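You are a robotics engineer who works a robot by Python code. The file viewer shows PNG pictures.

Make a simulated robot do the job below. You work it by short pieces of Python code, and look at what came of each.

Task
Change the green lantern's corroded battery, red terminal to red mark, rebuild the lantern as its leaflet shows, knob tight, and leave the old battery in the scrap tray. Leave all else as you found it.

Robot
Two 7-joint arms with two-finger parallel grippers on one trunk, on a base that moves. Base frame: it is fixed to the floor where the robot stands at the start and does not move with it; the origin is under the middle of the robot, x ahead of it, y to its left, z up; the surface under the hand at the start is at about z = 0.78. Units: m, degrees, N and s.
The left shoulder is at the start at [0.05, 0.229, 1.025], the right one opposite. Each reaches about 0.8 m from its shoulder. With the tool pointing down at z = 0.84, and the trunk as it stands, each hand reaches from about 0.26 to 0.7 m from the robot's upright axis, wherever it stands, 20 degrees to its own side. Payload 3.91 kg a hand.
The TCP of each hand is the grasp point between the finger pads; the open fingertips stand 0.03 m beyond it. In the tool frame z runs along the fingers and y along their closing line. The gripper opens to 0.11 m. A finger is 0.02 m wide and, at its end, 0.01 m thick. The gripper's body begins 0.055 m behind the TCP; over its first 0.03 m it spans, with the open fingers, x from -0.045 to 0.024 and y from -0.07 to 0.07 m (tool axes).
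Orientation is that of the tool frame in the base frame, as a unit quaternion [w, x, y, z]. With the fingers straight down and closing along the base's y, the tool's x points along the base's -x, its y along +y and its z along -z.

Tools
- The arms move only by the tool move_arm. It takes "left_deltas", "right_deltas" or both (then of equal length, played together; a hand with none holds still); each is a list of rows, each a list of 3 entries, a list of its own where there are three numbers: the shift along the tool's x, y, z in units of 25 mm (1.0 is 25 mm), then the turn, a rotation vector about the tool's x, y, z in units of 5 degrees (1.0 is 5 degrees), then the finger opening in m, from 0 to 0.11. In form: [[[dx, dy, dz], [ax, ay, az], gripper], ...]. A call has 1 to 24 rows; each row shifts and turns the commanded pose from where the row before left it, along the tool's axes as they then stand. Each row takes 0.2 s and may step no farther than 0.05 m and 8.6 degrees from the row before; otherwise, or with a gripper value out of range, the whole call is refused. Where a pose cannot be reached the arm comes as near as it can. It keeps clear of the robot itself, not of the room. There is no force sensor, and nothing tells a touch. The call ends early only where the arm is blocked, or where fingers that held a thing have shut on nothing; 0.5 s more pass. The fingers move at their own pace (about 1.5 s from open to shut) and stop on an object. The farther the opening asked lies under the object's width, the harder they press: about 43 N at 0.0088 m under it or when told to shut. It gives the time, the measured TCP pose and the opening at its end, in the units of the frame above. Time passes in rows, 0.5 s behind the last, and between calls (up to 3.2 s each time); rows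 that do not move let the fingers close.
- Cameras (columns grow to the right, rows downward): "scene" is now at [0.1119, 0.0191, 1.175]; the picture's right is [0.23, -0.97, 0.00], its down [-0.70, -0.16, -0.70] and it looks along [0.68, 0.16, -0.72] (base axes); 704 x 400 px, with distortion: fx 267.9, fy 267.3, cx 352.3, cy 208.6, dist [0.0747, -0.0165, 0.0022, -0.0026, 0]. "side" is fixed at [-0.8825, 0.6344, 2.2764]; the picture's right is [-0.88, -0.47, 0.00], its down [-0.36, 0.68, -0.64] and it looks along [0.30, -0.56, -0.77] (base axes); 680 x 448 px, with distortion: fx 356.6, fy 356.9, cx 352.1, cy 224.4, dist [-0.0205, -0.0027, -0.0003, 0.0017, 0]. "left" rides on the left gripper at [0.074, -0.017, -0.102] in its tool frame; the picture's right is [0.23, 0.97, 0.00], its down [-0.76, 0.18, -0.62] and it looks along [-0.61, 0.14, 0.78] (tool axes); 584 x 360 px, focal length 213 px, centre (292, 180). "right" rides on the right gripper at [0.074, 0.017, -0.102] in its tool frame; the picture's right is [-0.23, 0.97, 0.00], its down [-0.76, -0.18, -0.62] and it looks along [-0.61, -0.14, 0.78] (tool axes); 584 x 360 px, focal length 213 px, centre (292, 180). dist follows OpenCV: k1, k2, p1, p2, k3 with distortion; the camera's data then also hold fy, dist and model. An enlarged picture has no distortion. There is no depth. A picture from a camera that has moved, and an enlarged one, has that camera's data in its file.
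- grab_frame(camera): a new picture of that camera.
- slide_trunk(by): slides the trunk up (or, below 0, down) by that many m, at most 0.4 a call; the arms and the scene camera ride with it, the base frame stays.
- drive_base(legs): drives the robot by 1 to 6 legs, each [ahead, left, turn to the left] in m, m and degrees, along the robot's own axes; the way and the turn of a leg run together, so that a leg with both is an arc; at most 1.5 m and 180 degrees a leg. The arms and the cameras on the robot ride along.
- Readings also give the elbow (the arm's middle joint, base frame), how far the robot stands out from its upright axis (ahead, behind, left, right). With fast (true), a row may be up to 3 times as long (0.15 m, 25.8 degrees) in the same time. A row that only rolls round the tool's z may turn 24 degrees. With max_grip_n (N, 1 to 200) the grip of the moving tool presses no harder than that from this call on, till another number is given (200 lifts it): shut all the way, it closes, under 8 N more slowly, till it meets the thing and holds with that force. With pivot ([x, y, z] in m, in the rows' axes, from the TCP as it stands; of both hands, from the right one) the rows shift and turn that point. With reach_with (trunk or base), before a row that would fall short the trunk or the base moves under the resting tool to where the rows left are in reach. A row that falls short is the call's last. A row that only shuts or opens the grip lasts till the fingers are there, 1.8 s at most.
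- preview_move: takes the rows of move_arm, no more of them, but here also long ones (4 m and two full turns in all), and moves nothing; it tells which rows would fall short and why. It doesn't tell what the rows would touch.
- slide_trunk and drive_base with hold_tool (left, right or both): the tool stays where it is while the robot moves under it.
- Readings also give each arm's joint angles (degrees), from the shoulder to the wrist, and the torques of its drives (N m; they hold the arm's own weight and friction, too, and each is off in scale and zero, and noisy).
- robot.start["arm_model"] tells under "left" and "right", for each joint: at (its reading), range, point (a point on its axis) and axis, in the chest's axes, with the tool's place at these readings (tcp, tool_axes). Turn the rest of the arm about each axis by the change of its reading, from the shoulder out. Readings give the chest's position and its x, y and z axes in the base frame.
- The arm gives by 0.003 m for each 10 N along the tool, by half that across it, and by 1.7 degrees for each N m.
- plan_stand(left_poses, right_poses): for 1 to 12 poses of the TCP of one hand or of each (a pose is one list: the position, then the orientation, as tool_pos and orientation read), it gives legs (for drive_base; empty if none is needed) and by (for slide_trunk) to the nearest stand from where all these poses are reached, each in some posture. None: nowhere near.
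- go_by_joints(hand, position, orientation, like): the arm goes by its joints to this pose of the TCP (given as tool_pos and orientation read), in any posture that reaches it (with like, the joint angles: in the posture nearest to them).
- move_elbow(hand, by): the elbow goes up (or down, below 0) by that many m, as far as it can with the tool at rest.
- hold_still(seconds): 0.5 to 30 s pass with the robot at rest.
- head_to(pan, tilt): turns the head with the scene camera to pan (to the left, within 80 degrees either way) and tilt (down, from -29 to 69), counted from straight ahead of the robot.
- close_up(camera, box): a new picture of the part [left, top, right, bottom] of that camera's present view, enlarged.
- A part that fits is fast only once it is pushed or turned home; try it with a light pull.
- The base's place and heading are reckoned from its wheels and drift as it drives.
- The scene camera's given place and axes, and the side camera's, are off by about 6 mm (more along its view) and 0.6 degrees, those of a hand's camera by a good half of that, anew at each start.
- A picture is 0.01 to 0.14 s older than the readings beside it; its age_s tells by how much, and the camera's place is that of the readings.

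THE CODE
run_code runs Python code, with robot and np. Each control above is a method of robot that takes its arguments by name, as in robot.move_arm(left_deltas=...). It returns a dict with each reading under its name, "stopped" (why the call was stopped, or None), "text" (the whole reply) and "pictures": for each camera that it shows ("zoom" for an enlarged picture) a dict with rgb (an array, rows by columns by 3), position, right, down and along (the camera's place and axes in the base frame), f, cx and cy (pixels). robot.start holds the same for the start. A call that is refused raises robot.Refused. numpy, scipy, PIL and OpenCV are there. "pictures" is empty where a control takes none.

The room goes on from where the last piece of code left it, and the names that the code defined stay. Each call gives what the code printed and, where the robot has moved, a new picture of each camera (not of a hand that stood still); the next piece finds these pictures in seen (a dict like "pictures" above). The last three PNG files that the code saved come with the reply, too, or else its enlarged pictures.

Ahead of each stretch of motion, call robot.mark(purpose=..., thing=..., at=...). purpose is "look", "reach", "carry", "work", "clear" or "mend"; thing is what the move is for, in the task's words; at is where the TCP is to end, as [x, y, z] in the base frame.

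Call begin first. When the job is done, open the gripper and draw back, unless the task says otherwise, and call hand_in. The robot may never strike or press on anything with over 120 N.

Request:
begin()

```text
The code runs in /workdir/runs/start0.
time: 0.0
left_tool_pos: [0.4562, 0.2808, 0.9839]
left_orientation: [-0.001, -0.001, 1.0, 0.0]
left_opening: 0.1102
left_joint angles: [98.9, 53.3, -74.6, 96.6, -81.6, 111.6, -134.3]
left_joint torques: [11.54, -1.78, 5.92, -0.84, -0.08, -0.01, -0.03]
left_elbow: [0.2459, 0.4663, 1.0572]
right_tool_pos: [0.4398, -0.0549, 0.9951]
right_orientation: [0.0, 0.0, 1.0, 0.0]
right_opening: 0.1098
right_joint angles: [101.5, 20.9, -75.7, 90.9, -78.4, 108.0, -106.7]
right_joint torques: [13.54, 0.15, 4.84, -0.51, -0.01, 0.04, 0.03]
right_elbow: [0.3391, -0.3221, 1.0892]
trunk travel left (down, up): [-0.245, 0.258]
robot x, y, heading: [-0.0009, 0.0028, 0.1]
stands out: [0.504, 0.295, 0.534, 0.386]
chest position: [0.001, 0.0007, 1.0244]
chest axes: [[1.0, 0.0, 0.0], [0.0, 1.0, 0.0], [0.0, 0.0, 1.0]]
head pan, tilt: [13.0, 45.7]
at 0 s; pictures: scene, right, left, side
```

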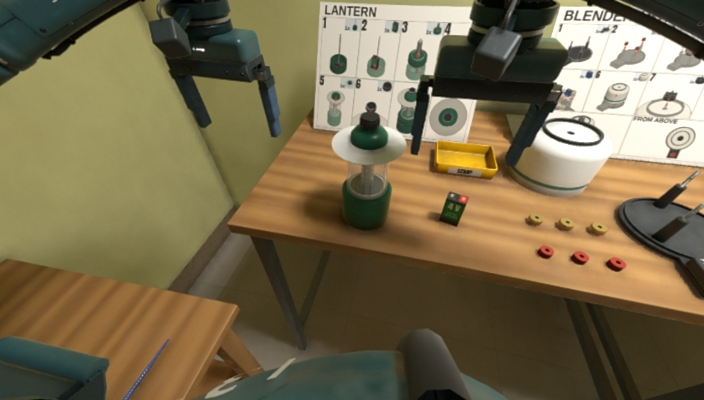

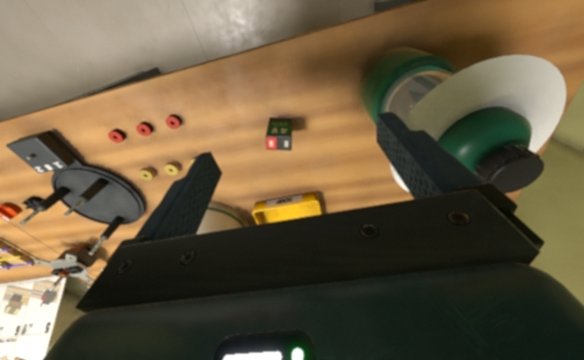

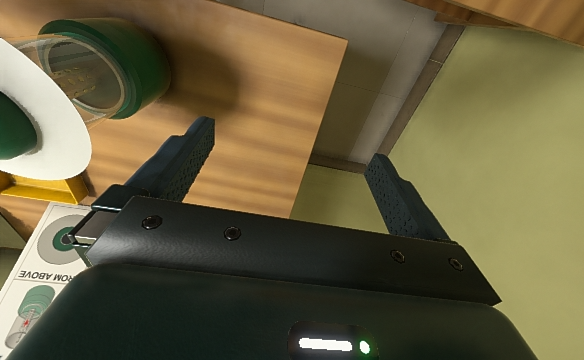

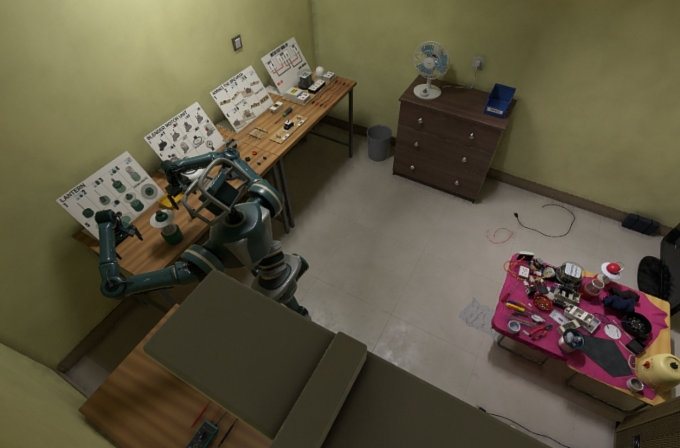

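```python
from PIL import Image
import json
def sv(r,name,key='zoom'):
    p=r['pictures'][key]; Image.fromarray(p['rgb']).save(name); return p
r=robot.close_up(camera='scene',box=[310,0,480,145]); p=sv(r,'a.png'); print(r['text']); print({k:(v if k!='rgb' else v.shape) for k,v in p.items()})
r=robot.close_up(camera='side',box=[50,140,180,250]); p=sv(r,'b.png')
r=robot.close_up(camera='scene',box=[310,95,510,240]); p=sv(r,'c.png')
print(robot.start.keys())
print(robot.start['arm_model'])
```

```text
2.84 times; it has an f, cx and cy of its own
{'position': array([0.1119, 0.0191, 1.175 ]), 'right': array([ 0.2258, -0.9742,  0.    ]), 'down': array([-0.6976, -0.1617, -0.698 ]), 'along': array([ 0.68  ,  0.1576, -0.7161]), 'f': 761.9, 'cx': 232.6, 'cy': 575.7, 'age_s': 0.032, 'rgb': (397, 704, 3)}
dict_keys(['stopped', 'text', 'time', 'left_tool_pos', 'left_orientation', 'left_opening', 'left_joint angles', 'left_joint torques', 'left_elbow', 'right_tool_pos', 'right_orientation', 'right_opening', 'right_joint angles', 'right_joint torques', 'right_elbow', 'trunk travel left (down, up)', 'robot x, y, heading', 'stands out', 'chest position', 'chest axes', 'head pan, tilt', 'pictures', 'arm_model'])
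{'left': {'at': [98.86, 53.35, -74.6, 96.63, -81.64, 111.57, -134.33], 'range': [[-66.0, 170.0], [-23.0, 147.0], [-147.0, 147.0], [2.0, 144.0], [-164.0, 164.0], [-115.0, 115.0], [-172.0, 172.0]], 'point': [[0.05, 0.1646, 0.0], [0.05, 0.229, 0.0], [0.1049, 0.3036, 0.0085], [0.2473, 0.4662, 0.0361], [0.3231, 0.417, 0.0742], [0.4558, 0.2815, 0.1493], [0.4559, 0.2815, 0.0943]], 'axis': [[0.0, -1.0, 0.0], [-0.154, 0.0, 0.9881], [-0.5898, -0.8023, -0.0919], [0.359, -0.1585, -0.9198], [-0.6504, 0.6643, -0.3683], [0.7144, 0.6997, 0.0002], [-0.0006, 0.0004, 1.0]], 'slides': [False, False, False, False, False, False, False], 'tcp': [0.456, 0.2815, -0.0407], 'tool_axes': [[-1.0, -0.0013, -0.0006], [-0.0013, 1.0, -0.0004], [0.0006, -0.0004, -1.0]]}, 'right': {'at': [101.49, 20.87, -75.67, 90.92, -78.4, 107.96, -106.72], 'range': [[-66.0, 170.0], [-23.0, 147.0], [-147.0, 147.0], [2.0, 144.0], [-164.0, 164.0], [-115.0, 115.0], [-172.0, 172.0]], 'point': [[0.05, -0.1646, 0.0], [0.05, -0.229, 0.0], [0.1352, -0.2621, 0.0173], [0.3396, -0.3213, 0.0639], [0.3844, -0.2407, 0.0973], [0.4403, -0.0549, 0.1602], [0.4403, -0.0549, 0.1052]], 'axis': [[0.0, -1.0, 0.0], [0.1992, 0.0, -0.98], [0.9157, -0.3562, 0.1861], [-0.2794, -0.2313, 0.9319], [0.2741, 0.9109, 0.3083], [-0.9576, 0.2881, 0.0002], [-0.0002, -0.0001, -1.0]], 'slides': [False, False, False, False, False, False, False], 'tcp': [0.4402, -0.0549, -0.0298], 'tool_axes': [[-1.0, 0.0005, 0.0002], [0.0005, 1.0, -0.0001], [-0.0002, -0.0001, -1.0]]}}
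at 0 s; pictures: a.png, b.png, c.png
```

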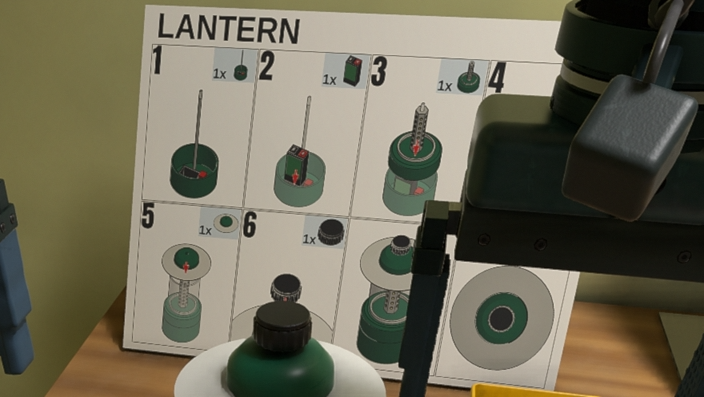

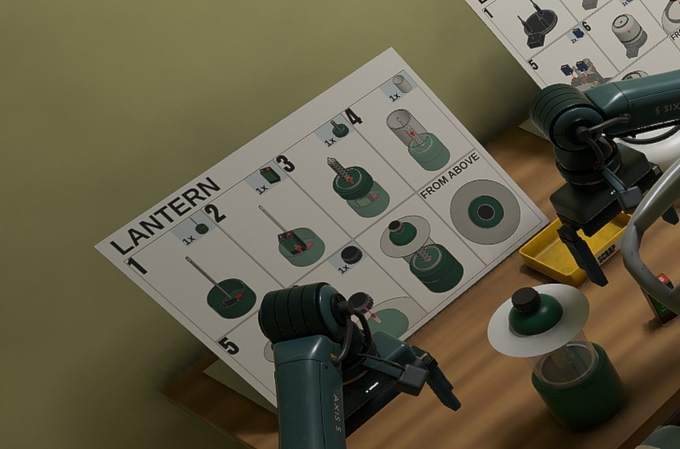

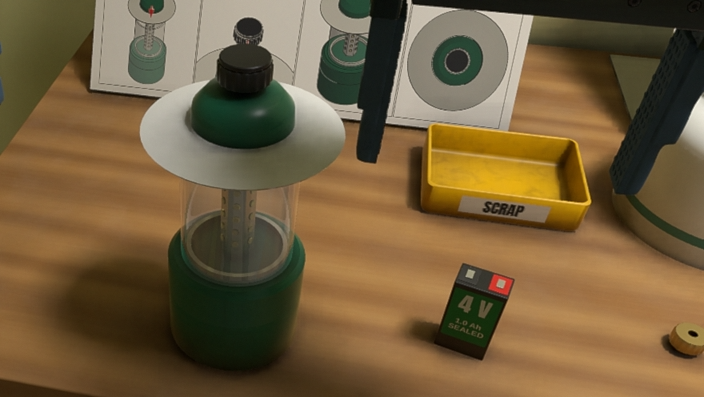

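```python
r=robot.close_up(camera='scene',box=[318,16,398,80]); p=sv(r,'a.png')
r=robot.close_up(camera='scene',box=[380,16,460,84]); p=sv(r,'b.png')
r=robot.close_up(camera='scene',box=[314,72,420,135]); p=sv(r,'c.png')
```

```text
at 0 s; pictures: a.png, b.png, c.png
```

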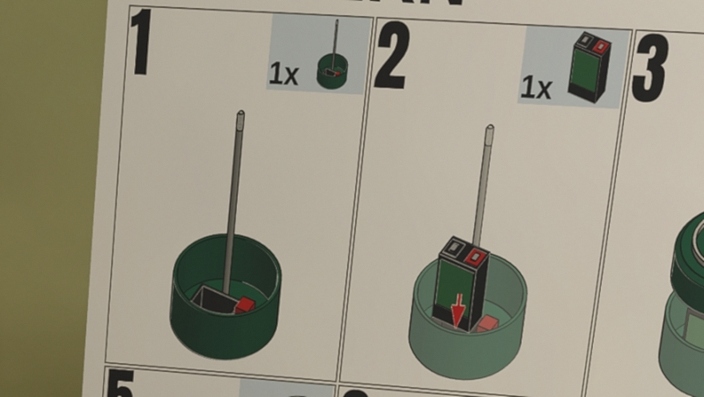

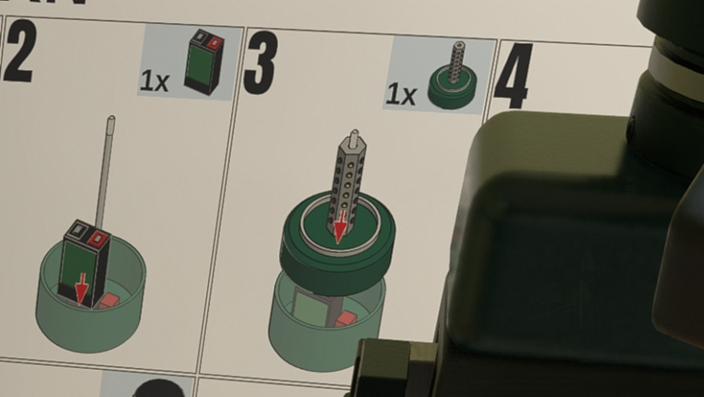

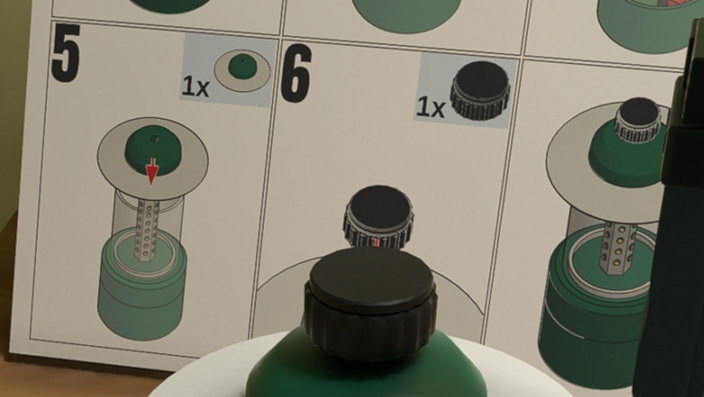

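```python
r=robot.close_up(camera='side',box=[80,150,165,225]); p=sv(r,'a.png')
r=robot.close_up(camera='side',box=[135,190,205,250]); p=sv(r,'b.png')
r=robot.close_up(camera='scene',box=[325,105,415,235]); p=sv(r,'c.png')
```

```text
at 0 s; pictures: a.png, b.png, c.png
```

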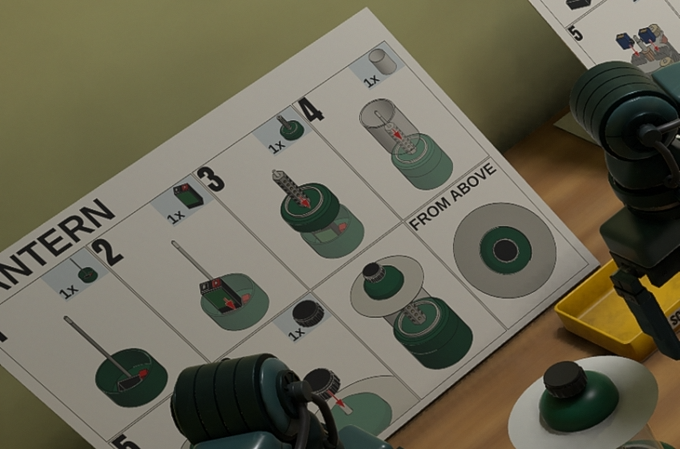

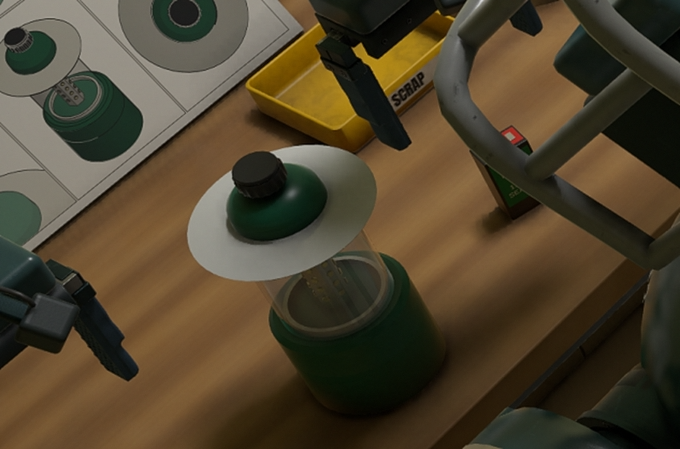

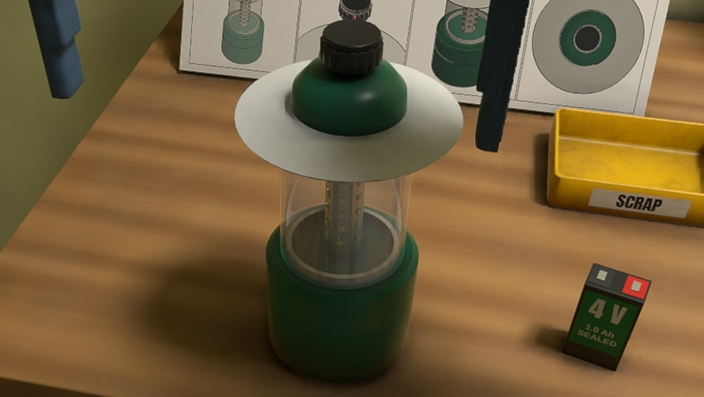

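```python
import cv2
from scipy.spatial.transform import Rotation as Rot
from scipy.optimize import least_squares
np.set_printoptions(precision=4,suppress=True,linewidth=160)
Z={}
def zoom(cam,box,name,save=None):
    r=robot.close_up(camera=cam,box=[int(round(b)) for b in box]); p=r['pictures']['zoom']; Z[name]=p
    Image.fromarray(p['rgb']).save((save or name)+'.png'); return p
def ray(p,u,v):
    x=(u-p['cx'])/p['f']; y=(v-p['cy'])/p.get('fy',p['f'])
    if p.get('dist') is not None:
        K=np.array([[p['f'],0,p['cx']],[0,p.get('fy',p['f']),p['cy']],[0,0,1.]])
        x,y=cv2.undistortPoints(np.array([[[u,v]]],float),K,np.array(p['dist'],float))[0,0]
    d=np.array(p['along'])+x*np.array(p['right'])+y*np.array(p['down'])
    return np.array(p['position']),d/np.linalg.norm(d)
def proj(p,X):
    X=np.atleast_2d(X)-np.array(p['position'])
    z=X@np.array(p['along']); x=X@np.array(p['right'])/z; y=X@np.array(p['down'])/z
    if p.get('dist') is not None:
        k1,k2,p1,p2,k3=p['dist']; r2=x*x+y*y; k=1+k1*r2+k2*r2*r2+k3*r2**3
        x,y=x*k+2*p1*x*y+p2*(r2+2*x*x), y*k+p1*(r2+2*y*y)+2*p2*x*y
    return np.stack([p['cx']+p['f']*x,p['cy']+p.get('fy',p['f'])*y],1)
def onz(p,u,v,z):
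    o,d=ray(p,u,v); return o+d*(z-o[2])/d[2]
def tri(obs):
    A=np.zeros((3,3));b=np.zeros(3);rs=[]
    for p,u,v in obs:
        o,d=ray(p,u,v);M=np.eye(3)-np.outer(d,d);A+=M;b+=M@o;rs.append((o,d))
    X=np.linalg.solve(A,b)
    return X,[round(float(np.linalg.norm(np.cross(X-o,d))),4) for o,d in rs]
zoom('scene',[325,105,415,235],'s0')
zoom('right',[350,30,584,210],'r0')
zoom('left',[0,0,230,200],'l0')
for k in robot.start['pictures']: print(k,{a:(b if a!='rgb' else b.shape) for a,b in robot.start['pictures'][k].items()})
for k in Z: print(k,{a:(b if a!='rgb' else b.shape) for a,b in Z[k].items()})
```

```text
scene {'position': array([0.1119, 0.0191, 1.175 ]), 'right': array([ 0.2258, -0.9742,  0.    ]), 'down': array([-0.6976, -0.1617, -0.698 ]), 'along': array([ 0.68  ,  0.1576, -0.7161]), 'f': 267.9, 'cx': 352.3, 'cy': 208.6, 'fy': 267.3, 'dist': array([ 0.0747, -0.0165,  0.0022, -0.0026,  0.    ]), 'model': 'radial', 'age_s': 0.032, 'rgb': (400, 704, 3)}
right {'position': array([ 0.3671, -0.0359,  1.0983]), 'right': array([0.2271, 0.9738, 0.0003]), 'down': array([ 0.7613, -0.1777,  0.6235]), 'along': array([ 0.6074, -0.1413, -0.7818]), 'f': 212.6, 'cx': 292.0, 'cy': 180.0, 'age_s': 0.027, 'rgb': (360, 584, 3)}
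left {'position': array([0.3827, 0.2635, 1.0869]), 'right': array([-0.228 ,  0.9737, -0.001 ]), 'down': array([0.7611, 0.1788, 0.6235]), 'along': array([ 0.6072,  0.1414, -0.7818]), 'f': 212.6, 'cx': 292.0, 'cy': 180.0, 'age_s': 0.021, 'rgb': (360, 584, 3)}
side {'position': array([-0.8825,  0.6344,  2.2764]), 'right': array([-0.8804, -0.4742,  0.    ]), 'down': array([-0.3643,  0.6763, -0.6403]), 'along': array([ 0.3036, -0.5637, -0.7682]), 'f': 356.6, 'cx': 352.1, 'cy': 224.4, 'fy': 356.9, 'dist': array([-0.0205, -0.0027, -0.0003,  0.0017,  0.    ]), 'model': 'radial', 'age_s': 0.051, 'rgb': (448, 680, 3)}
s0 {'position': array([0.1119, 0.0191, 1.175 ]), 'right': array([ 0.2258, -0.9742,  0.    ]), 'down': array([-0.6976, -0.1617, -0.698 ]), 'along': array([ 0.68  ,  0.1576, -0.7161]), 'f': 821.6, 'cx': 297.7, 'cy': 315.7, 'age_s': 0.032, 'rgb': (397, 704, 3)}
r0 {'position': array([ 0.3671, -0.0359,  1.0983]), 'right': array([0.2271, 0.9738, 0.0003]), 'down': array([ 0.7613, -0.1777,  0.6235]), 'along': array([ 0.6074, -0.1413, -0.7818]), 'f': 425.2, 'cx': 0.0, 'cy': 300.0, 'age_s': 0.027, 'rgb': (360, 584, 3)}
l0 {'position': array([0.3827, 0.2635, 1.0869]), 'right': array([-0.228 ,  0.9737, -0.001 ]), 'down': array([0.7611, 0.1788, 0.6235]), 'along': array([ 0.6072,  0.1414, -0.7818]), 'f': 382.6, 'cx': 525.6, 'cy': 324.0, 'age_s': 0.021, 'rgb': (360, 584, 3)}
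at 0 s; pictures: s0.png, r0.png, l0.png
```

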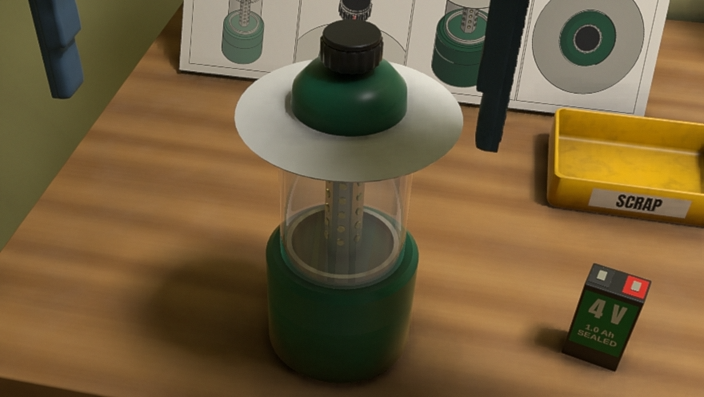

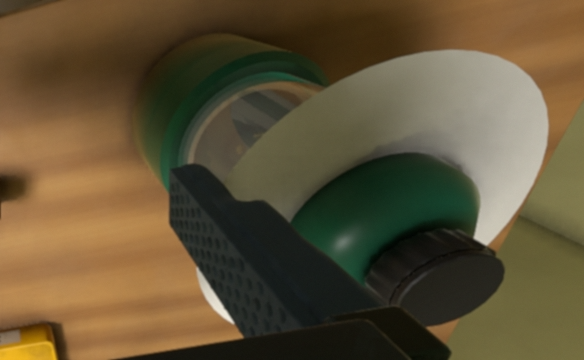

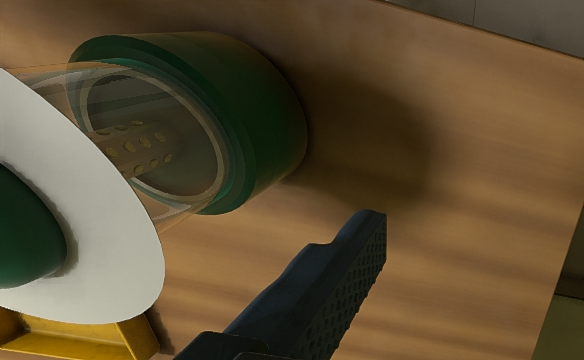

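```python
zoom('side',[135,190,205,250],'d0')
print(tri([(Z['s0'],352,35),(Z['r0'],447,286),(Z['d0'],257,167)]))
print(tri([(Z['s0'],352,35),(Z['r0'],447,286)]))
def circ(c,r,n=90):
    a=np.linspace(0,2*np.pi,n); return np.stack([c[0]+r*np.cos(a),c[1]+r*np.sin(a),np.full(n,c[2])],1)
def fitcirc(obs,x0,fix=None):
    # obs: list of (p, [(u,v)...]); circle horizontal
    def res(x):
        out=[]
        for p,pts in obs:
            C=proj(p,circ(x[:3],x[3],721))
            for u,v in pts:
                P=onz(p,u,v,x[2]); s=np.sign(np.hypot(*(P[:2]-x[:2]))-x[3])
                q=np.array([u,v]); a=C[:-1];b=C[1:]; t=np.clip(((q-a)*(b-a)).sum(1)/((b-a)**2).sum(1),0,1)
                out.append(s*np.min(np.linalg.norm(a+t[:,None]*(b-a)-q,axis=1)))
        if fix:
            for i,v in fix.items(): out.append((x[i]-v)*1e5)
        return np.array(out)
    s=least_squares(res,x0,x_scale=0.01,diff_step=1e-4); return s.x,np.round(s.fun,1)
brim=[(Z['s0'],[(235,117),(463,122),(350,181),(260,155),(440,158),(270,74),(430,76),(300,174)]),
(Z['r0'],[(455,50),(549,125),(520,66),(380,63),(300,104),(520,208),(240,162)]),
(Z['l0'],[(165,275),(100,152),(130,316),(50,101),(40,315),(145,213)]),
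(Z['d0'],[(188,238),(377,186),(320,145),(245,280),(330,255),(210,185)])]
print(fitcirc(brim,[0.46,0.07,0.96,0.06]))
print(fitcirc(brim[:3],[0.46,0.07,0.96,0.06]))
print(fitcirc(brim[1:3],[0.46,0.07,0.96,0.06]))
zoom('scene',[420,180,490,232],'sb')
zoom('right',[245,105,315,160],'rb')
```

```text
(array([0.4746, 0.0765, 0.9959]), [0.0058, 0.0027, 0.0076])
(array([0.4717, 0.0772, 0.9933]), [0.0024, 0.0024])
(array([0.4773, 0.0789, 0.9505, 0.0601]), array([ -6.4,  -0.4,   6.7,   2.1,   5.6, -13.1,  -7.6,   5.5,   0.2,   2.2,   3.2,  -0.3,  -1.4,   2. ,  -5.2,   3.8,   0.1,  -2.3,   1.9,  -5.7,   0.9,
         3.4,  -2.4,  10.8, -13.7, -15.7,  12.9]))
(array([0.4762, 0.0797, 0.9497, 0.0592]), array([ -7.4,   3.1,   5.2,   0. ,   6.2, -11. ,  -3.5,   3.6,  -1.7,   3.3,   1.9,  -1.7,  -1.9,   4.6,  -4.4,   3.7,  -2.9,   1.2,  -1.3,  -1.2,  -1.4]))
(array([0.4764, 0.0806, 0.9504, 0.059 ]), array([-0.5, -0.6,  0.3,  0.8,  1.4,  1.2, -0.8,  2.9, -2.3, -0.2, -0.3, -2.3, -1.3]))
at 0 s; pictures: d0.png, sb.png, rb.png
```

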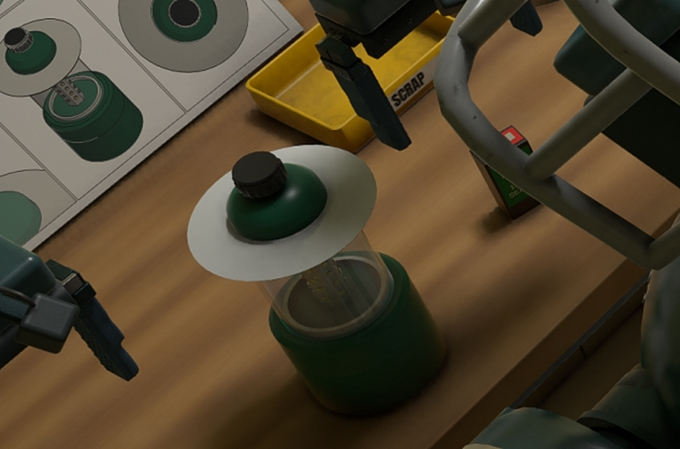

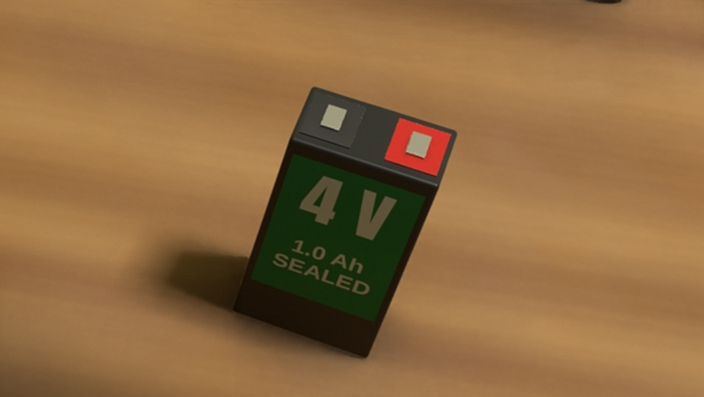

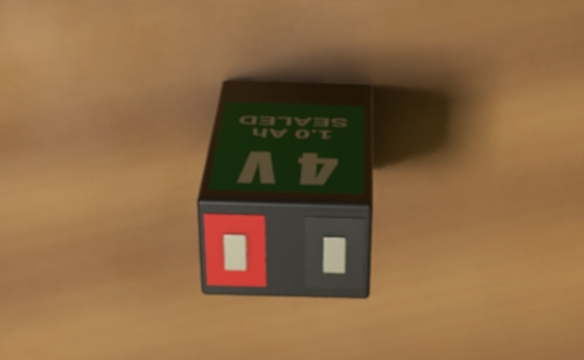

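```python
sb,rb=Z['sb'],Z['rb']
pairs={'red':((419,145),(235,252)),'blk':((334,118),(334,255)),'nearR':((438,186),(199,202)),'nearL':((291,139),(372,205)),'farR':((458,131),(202,294)),'farL':((313,87),(369,298)),'botR':((367,357),(224,81)),'botL':((234,309),(372,85))}
for k,(a,b) in pairs.items(): print(k,tri([(sb,*a),(rb,*b)]))
S=robot.start['pictures']
print('table corner',tri([(S['scene'],228,224),(S['left'],347,39)]))
for nm,uv in dict(cornNL=(228,224),front=(700,317),front2=(480,272),cornFL=(313,110),leafL=(313,129),leafR=(466,143),trayNL=(433,172),trayNR=(493,179),blend=(555,195)).items(): print(nm,onz(S['scene'],*uv,0.78))
def overlay(p,circs,name,pts=[],scale=1):
    im=p['rgb'].copy()
    if scale!=1: im=cv2.resize(im,None,fx=scale,fy=scale,interpolation=cv2.INTER_CUBIC)
    for c in circs:
        q=(proj(p,circ(c[:3],c[3],60))+0.5)*scale-0.5
        for u,v in q:
            if abs(u)<5000 and abs(v)<5000: cv2.circle(im,(int(round(u)),int(round(v))),1,(255,0,255),-1)
    for X in pts:
        u,v=(proj(p,X)[0]+0.5)*scale-0.5; cv2.drawMarker(im,(int(round(u)),int(round(v))),(0,255,255),cv2.MARKER_CROSS,10,1)
    Image.fromarray(im).save(name+'.png')
cx,cy=0.4764,0.0806
M=[(cx,cy,0.78,0.045),(cx,cy,0.85,0.045),(cx,cy,0.95,0.059),(cx,cy,0.994,0.0145)]
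for k in ['s0','r0','l0']: overlay(Z[k],M,'o'+k,scale=1.5)
```

```text
red (array([ 0.4994, -0.0961,  0.8395]), [0.0003, 0.0003])
blk (array([ 0.5048, -0.0764,  0.8394]), [0.0007, 0.0007])
nearR (array([ 0.4872, -0.1001,  0.8384]), [0.0002, 0.0002])
nearL (array([ 0.4956, -0.0663,  0.8388]), [0.0008, 0.0008])
farR (array([ 0.5084, -0.1062,  0.8379]), [0.0002, 0.0002])
farL (array([ 0.5178, -0.0721,  0.8372]), [0.0009, 0.0009])
botR (array([ 0.486 , -0.0998,  0.7785]), [0.0005, 0.0005])
botL (array([ 0.4945, -0.0662,  0.7794]), [0.001, 0.001])
table corner (array([0.3951, 0.3335, 0.7761]), [0.0018, 0.0018])
cornNL [0.3933 0.3288 0.78  ]
front [ 0.3918 -0.4194  0.78  ]
front2 [ 0.3924 -0.1324  0.78  ]
cornFL [0.8849 0.3256 0.78  ]
leafL [0.7735 0.2881 0.78  ]
leafR [ 0.794  -0.1339  0.78  ]
trayNL [ 0.6481 -0.0524  0.78  ]
trayNR [ 0.6512 -0.1839  0.78  ]
blend [ 0.6231 -0.3     0.78  ]
at 0 s; pictures: os0.png, or0.png, ol0.png
```

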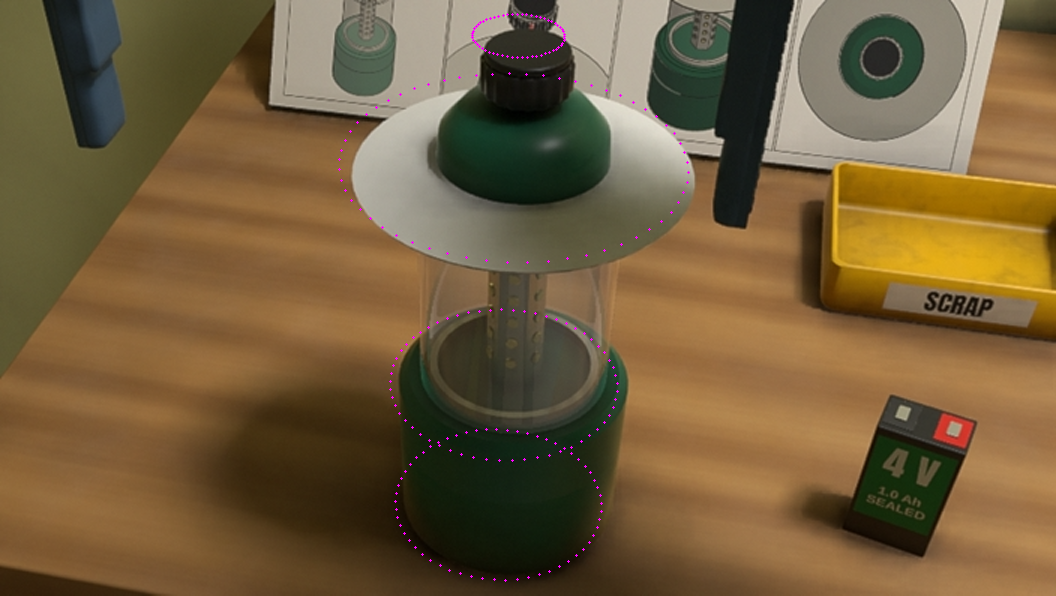

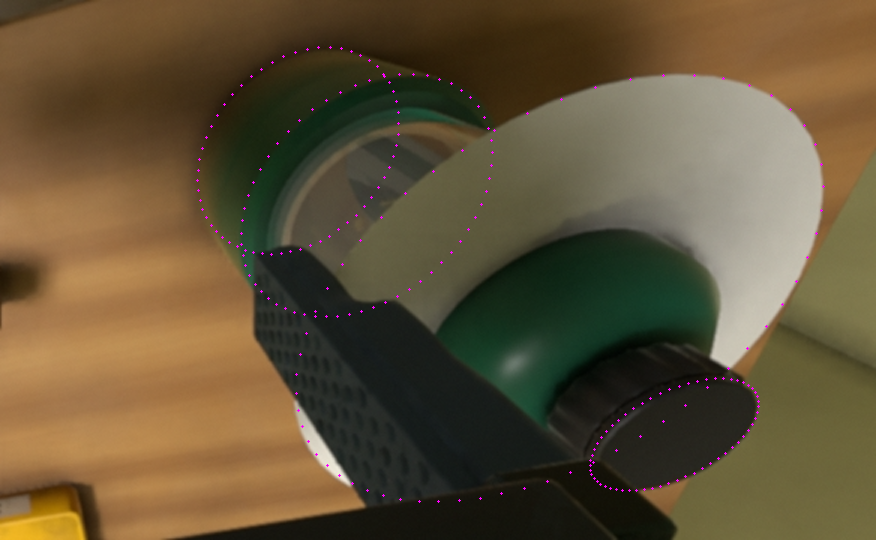

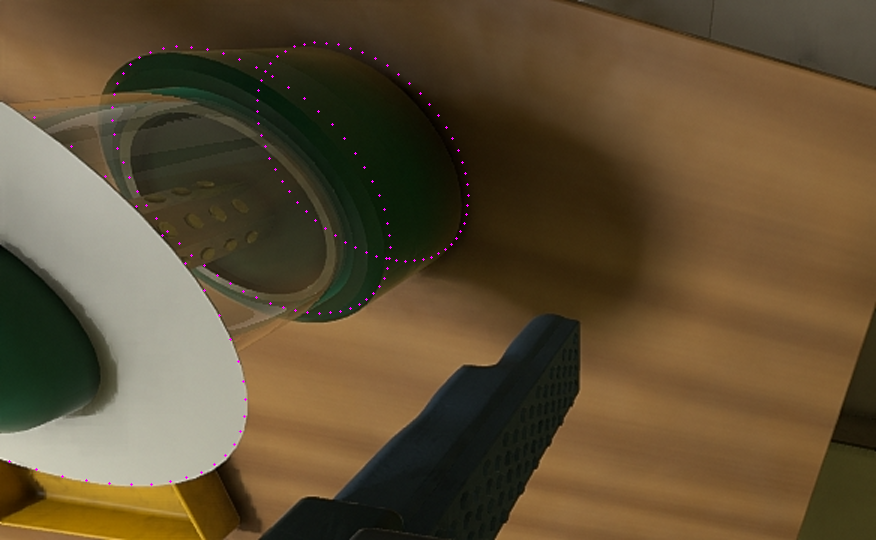

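```python
def bright(p,name,g=0.5,scale=1):
    im=(255*(p['rgb']/255.)**g).astype(np.uint8)
    if scale!=1: im=cv2.resize(im,None,fx=scale,fy=scale,interpolation=cv2.INTER_CUBIC)
    Image.fromarray(im).save(name+'.png')
p=zoom('scene',[335,168,400,234],'s1'); bright(p,'s1',0.5,2)
p=zoom('scene',[335,104,400,170],'s2'); bright(p,'s2',0.6,2)
p=zoom('left',[30,5,190,130],'l1'); bright(p,'l1',0.5,2)
def Rdown(yaw=0):
    return Rot.from_euler('z',yaw,degrees=True).as_matrix()@np.diag([-1.,1,-1])
def Rtilt(head,dip):
    # fingers point along heading, dip degrees under the horizontal; camera on the upper side
    h,d=np.radians([head,dip]); z=np.array([np.cos(h)*np.cos(d),np.sin(h)*np.cos(d),-np.sin(d)])
    x=np.array([np.cos(h)*np.sin(d),np.sin(h)*np.sin(d),np.cos(d)]); return np.stack([x,np.cross(z,x),z],1)
def quat(R): q=Rot.from_matrix(R).as_quat(); return [float(q[3]),*map(float,q[:3])]
def q2R(q): return Rot.from_quat([q[1],q[2],q[3],q[0]]).as_matrix()
def P(p,R): return [*map(float,p),*quat(R)]
print(robot.plan_stand(left_poses=[P([cx,cy,0.806],Rtilt(-65,25))],right_poses=[P([cx,cy,1.125],Rdown()),P([cx,cy,0.94],Rdown()),P([0.62,0.16,0.87],Rdown()),P([0.69,-0.12,0.84],Rdown())])['text'])
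```

```text
legs: [[0.225, 0.0, 0.0], [0.0, 0.0, 15.0]]
by: 0.0
at 0 s; pictures: scene, side, s1.png, s2.png, l1.png
```

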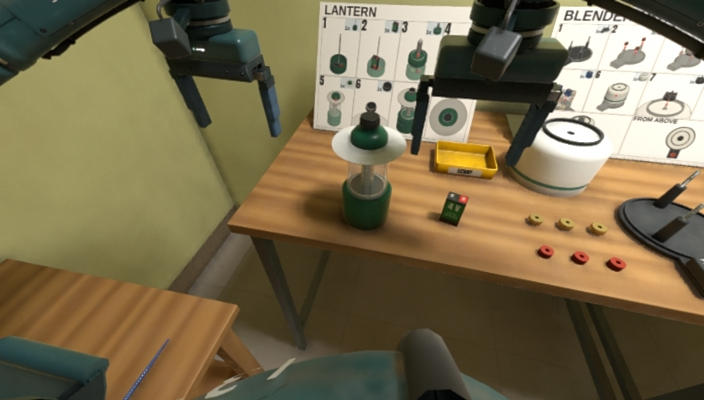

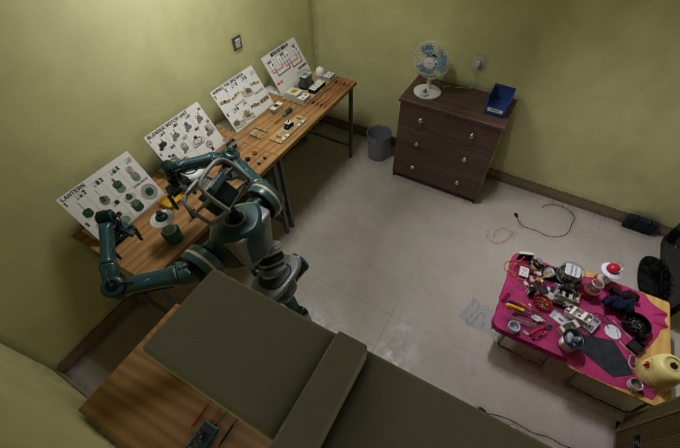

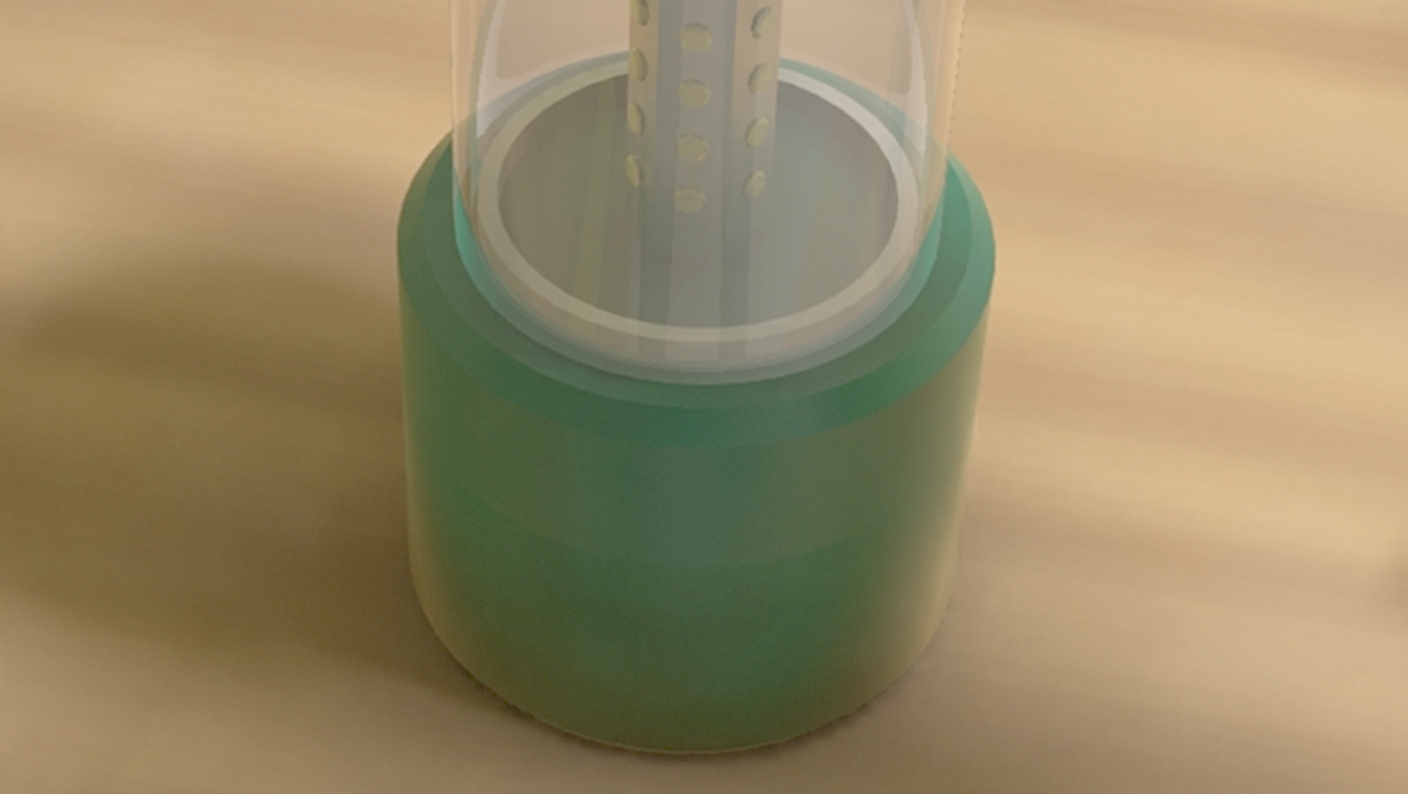

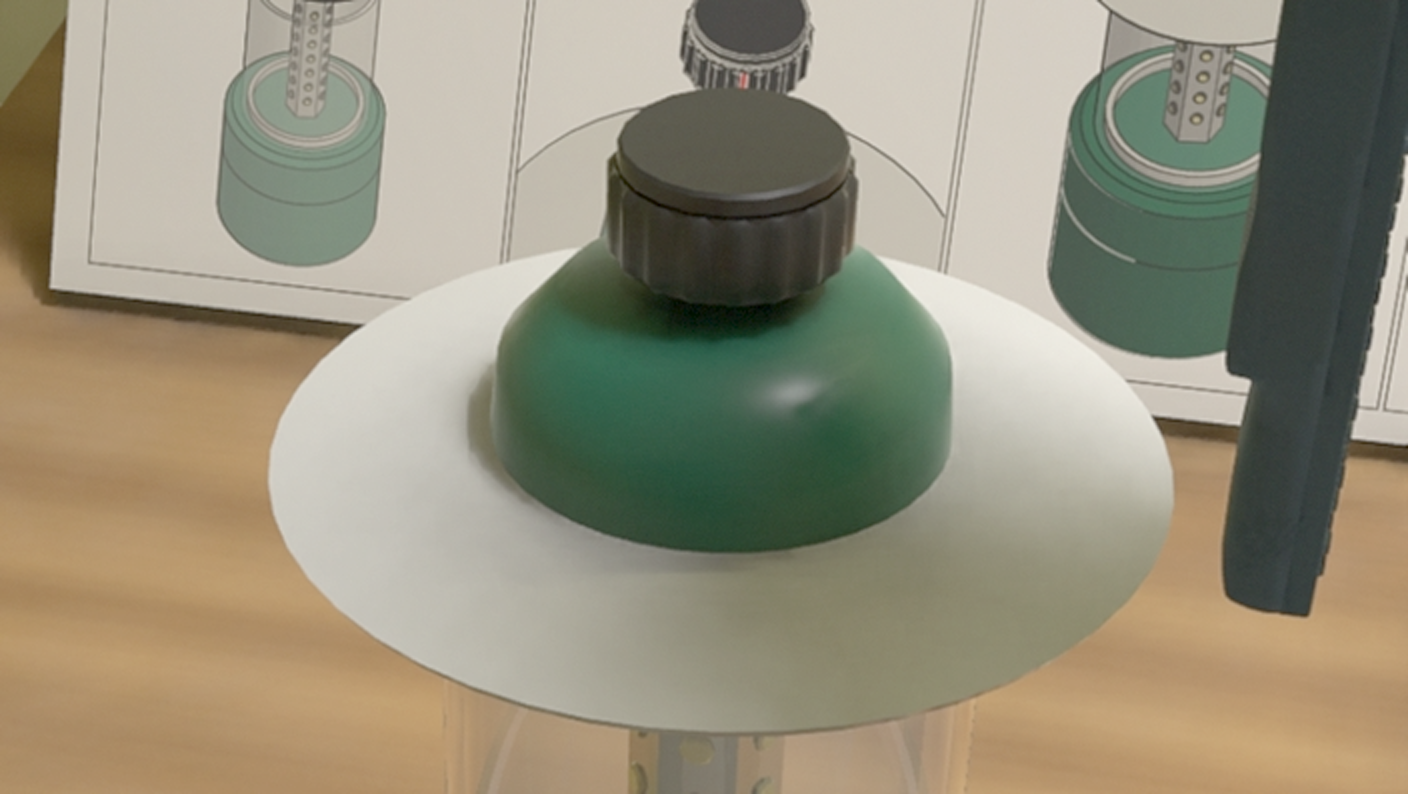

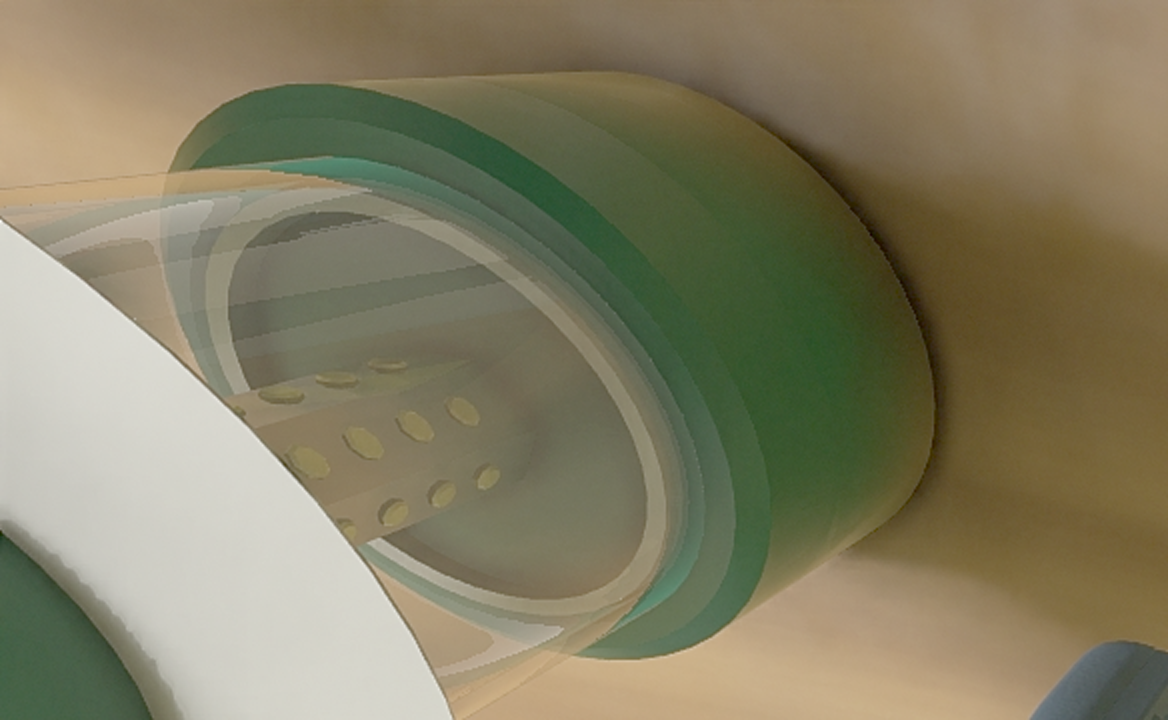

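```python
p=zoom('side',[90,190,340,370],'d1'); bright(p,'d1',0.6,2)
p=zoom('scene',[100,220,704,400],'s3'); bright(p,'s3',0.6,2)
print('left table corner',tri([(S['scene'],238,306),(S['left'],380,0)]), onz(S['scene'],238,306,0.75),onz(S['scene'],238,306,0.7))
for nm,uv in dict(nutY=(534,220),nutR=(545,252),trayFL=(437,142),trayFR=(492,146),trayNLt=(435,164),trayNRt=(497,169)).items(): print(nm,onz(S['scene'],*uv,0.785 if 'nut' in nm else 0.805))
AM=robot.start['arm_model']
def fk(hand,q):
    m=AM[hand]; R=np.eye(3); t=np.zeros(3); pts=[]
    for i in range(7):
        a=np.array(m['axis'][i]); p=np.array(m['point'][i]); pts.append(R@p+t)
        Ri=Rot.from_rotvec(a/np.linalg.norm(a)*np.radians(q[i]-m['at'][i])).as_matrix()
        t=R@(p-Ri@p)+t; R=R@Ri
    return R@np.array(m['tcp'])+t, R@np.array(m['tool_axes']).T, pts
def ik(hand,p,R,chest=(0,0,1.025),hd=0,q0=None):
    m=AM[hand]; Rc=Rot.from_euler('z',hd,degrees=True).as_matrix(); p=Rc.T@(np.array(p)-chest); R=Rc.T@R
    rg=np.array(m['range']); q0=np.array(m['at'] if q0 is None else q0,float)
    def res(q):
        a,B,_=fk(hand,q); return np.r_[(a-p)*1000,np.degrees(Rot.from_matrix(R.T@B).as_rotvec())*3,(q-q0)*0.01,np.maximum(0,8-(q-rg[:,0]))*0.1,np.maximum(0,8-(rg[:,1]-q))*0.1]
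    s=least_squares(res,np.clip(q0,rg[:,0]+.1,rg[:,1]-.1),bounds=(rg[:,0],rg[:,1])); return np.round(s.x,0),round(float(np.linalg.norm(s.fun[:6])),1),Rc@fk(hand,s.x)[2][3]+chest
for ch,hd in [((0,0,1.145),0),((0.08,0,1.145),15),((0.1,0,1.16),0)]:
    print(ch,hd)
    print(' L',ik('left',[cx,cy,0.808],Rtilt(-65,25),ch,hd))
    for p,R in [([cx,cy,1.125],Rdown()),([cx,cy,0.94],Rdown()),([0.62,0.15,0.87],Rdown()),([0.6,0.03,0.87],Rdown()),([0.69,-0.12,0.85],Rtilt(0,55)),([0.5,-0.086,0.85],Rtilt(-14,55)),([0.45,0.08,0.85],Rtilt(0,55))]:
        print(' R',p,ik('right',p,R,ch,hd))
```

```text
left table corner (array([0.3389, 0.4083, 0.4978]), [0.0339, 0.0339]) [0.2611 0.2418 0.75  ] [0.2787 0.268  0.7   ]
nutY [ 0.5316 -0.2396  0.785 ]
nutR [ 0.4563 -0.2402  0.785 ]
trayFL [ 0.7406 -0.0545  0.805 ]
trayFR [ 0.7496 -0.184   0.805 ]
trayNLt [ 0.6452 -0.0516  0.805 ]
trayNRt [ 0.6554 -0.1837  0.805 ]
(0, 0, 1.145) 0
 L (array([ 54.,  48., -89.,  96., -43.,  10., -80.]), 0.0, array([0.2284, 0.4466, 1.0133]))
 R [0.4764, 0.0806, 1.125] (array([ 105.,   -6.,  -79.,   58.,  -82.,  106., -113.]), 0.0, array([ 0.3441, -0.1754,  1.2293]))
 R [0.4764, 0.0806, 0.94] (array([  87.,   -2.,  -89.,   68.,  -93.,   90., -109.]), 0.0, array([ 0.3585, -0.1959,  1.1296]))
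 R [0.62, 0.15, 0.87] (array([  80.,  -23.,  -90.,   19.,  -97.,   70., -137.]), 56.2, array([ 0.3236, -0.0895,  1.0989]))
 R [0.6, 0.03, 0.87] (array([  81.,  -21.,  -91.,    9.,  -94.,   82., -150.]), 1.8, array([ 0.3294, -0.1004,  1.1018]))
 R [0.69, -0.12, 0.85] (array([  63.,   13.,  -63.,   55., -145.,   63.,   41.]), 0.0, array([ 0.3269, -0.2806,  1.0142]))
 R [0.5, -0.086, 0.85] (array([ 112.,   -2., -147.,  117., -145.,   63., -172.]), 112.1, array([ 0.3428, -0.2051,  1.2458]))
 R [0.45, 0.08, 0.85] (array([  58.,    2.,  -84.,   94., -157.,   94.,   85.]), 0.0, array([ 0.3149, -0.2187,  0.9831]))
(0.08, 0, 1.145) 15
 L (array([  62.,   37., -103.,  100.,  -44.,    7.,  -79.]), 0.0, array([0.2444, 0.4566, 1.0174]))
 R [0.4764, 0.0806, 1.125] (array([104.,  18., -76.,  95., -74., 107., -84.]), 0.0, array([ 0.4881, -0.2055,  1.2233]))
 R [0.4764, 0.0806, 0.94] (array([ 85.,  21., -87., 104., -95.,  93., -82.]), 0.0, array([ 0.4968, -0.2191,  1.1178]))
 R [0.62, 0.15, 0.87] (array([  81.,    1.,  -91.,   51.,  -96.,   83., -114.]), 0.0, array([ 0.4792, -0.1131,  1.0965]))
 R [0.6, 0.03, 0.87] (array([  79.,   26.,  -90.,   83.,  -99.,   84., -108.]), 0.0, array([ 0.4911, -0.2483,  1.0925]))
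 R [0.69, -0.12, 0.85] (array([ 100.,   28., -147.,  104., -164.,   59., -172.]), 168.3, array([ 0.491 , -0.2665,  1.1765]))
 R [0.5, -0.086, 0.85] (array([ 111.,    3., -147.,  135., -131.,   81., -172.]), 72.9, array([ 0.4744, -0.1341,  1.2383]))
 R [0.45, 0.08, 0.85] (array([ 126.,  -23., -147.,  126., -135.,   48., -172.]), 43.2, array([ 0.3828, -0.0201,  1.2965]))
(0.1, 0, 1.16) 0
 L (array([ 46.,  56., -93., 113., -38.,  -1., -92.]), 0.0, array([0.2843, 0.4754, 1.0267]))
 R [0.4764, 0.0806, 1.125] (array([104.,  -0., -77.,  85., -77., 104., -91.]), 0.0, array([ 0.45  , -0.2088,  1.2378]))
 R [0.4764, 0.0806, 0.94] (array([ 84.,   2., -90.,  92., -96.,  90., -90.]), 0.0, array([ 0.4589, -0.2195,  1.1294]))
 R [0.62, 0.15, 0.87] (array([  78.,  -23.,  -90.,   30., -100.,   81., -126.]), 9.0, array([ 0.4213, -0.0895,  1.1017]))
 R [0.6, 0.03, 0.87] (array([  79.,    4.,  -93.,   68.,  -99.,   83., -115.]), 0.0, array([ 0.4549, -0.2301,  1.1009]))
 R [0.69, -0.12, 0.85] (array([  47.,   23.,  -56.,   87., -156.,   76.,   50.]), 0.0, array([ 0.3726, -0.3338,  0.9704]))
 R [0.5, -0.086, 0.85] (array([ 123.,  -22., -147.,  129., -128.,   58., -172.]), 66.9, array([ 0.3955, -0.1021,  1.3017]))
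 R [0.45, 0.08, 0.85] (array([  57.,    1.,  -95.,  107., -157.,  103.,  101.]), 0.0, array([ 0.4104, -0.2122,  0.9915]))
at 0 s; pictures: d1.png, s3.png
```

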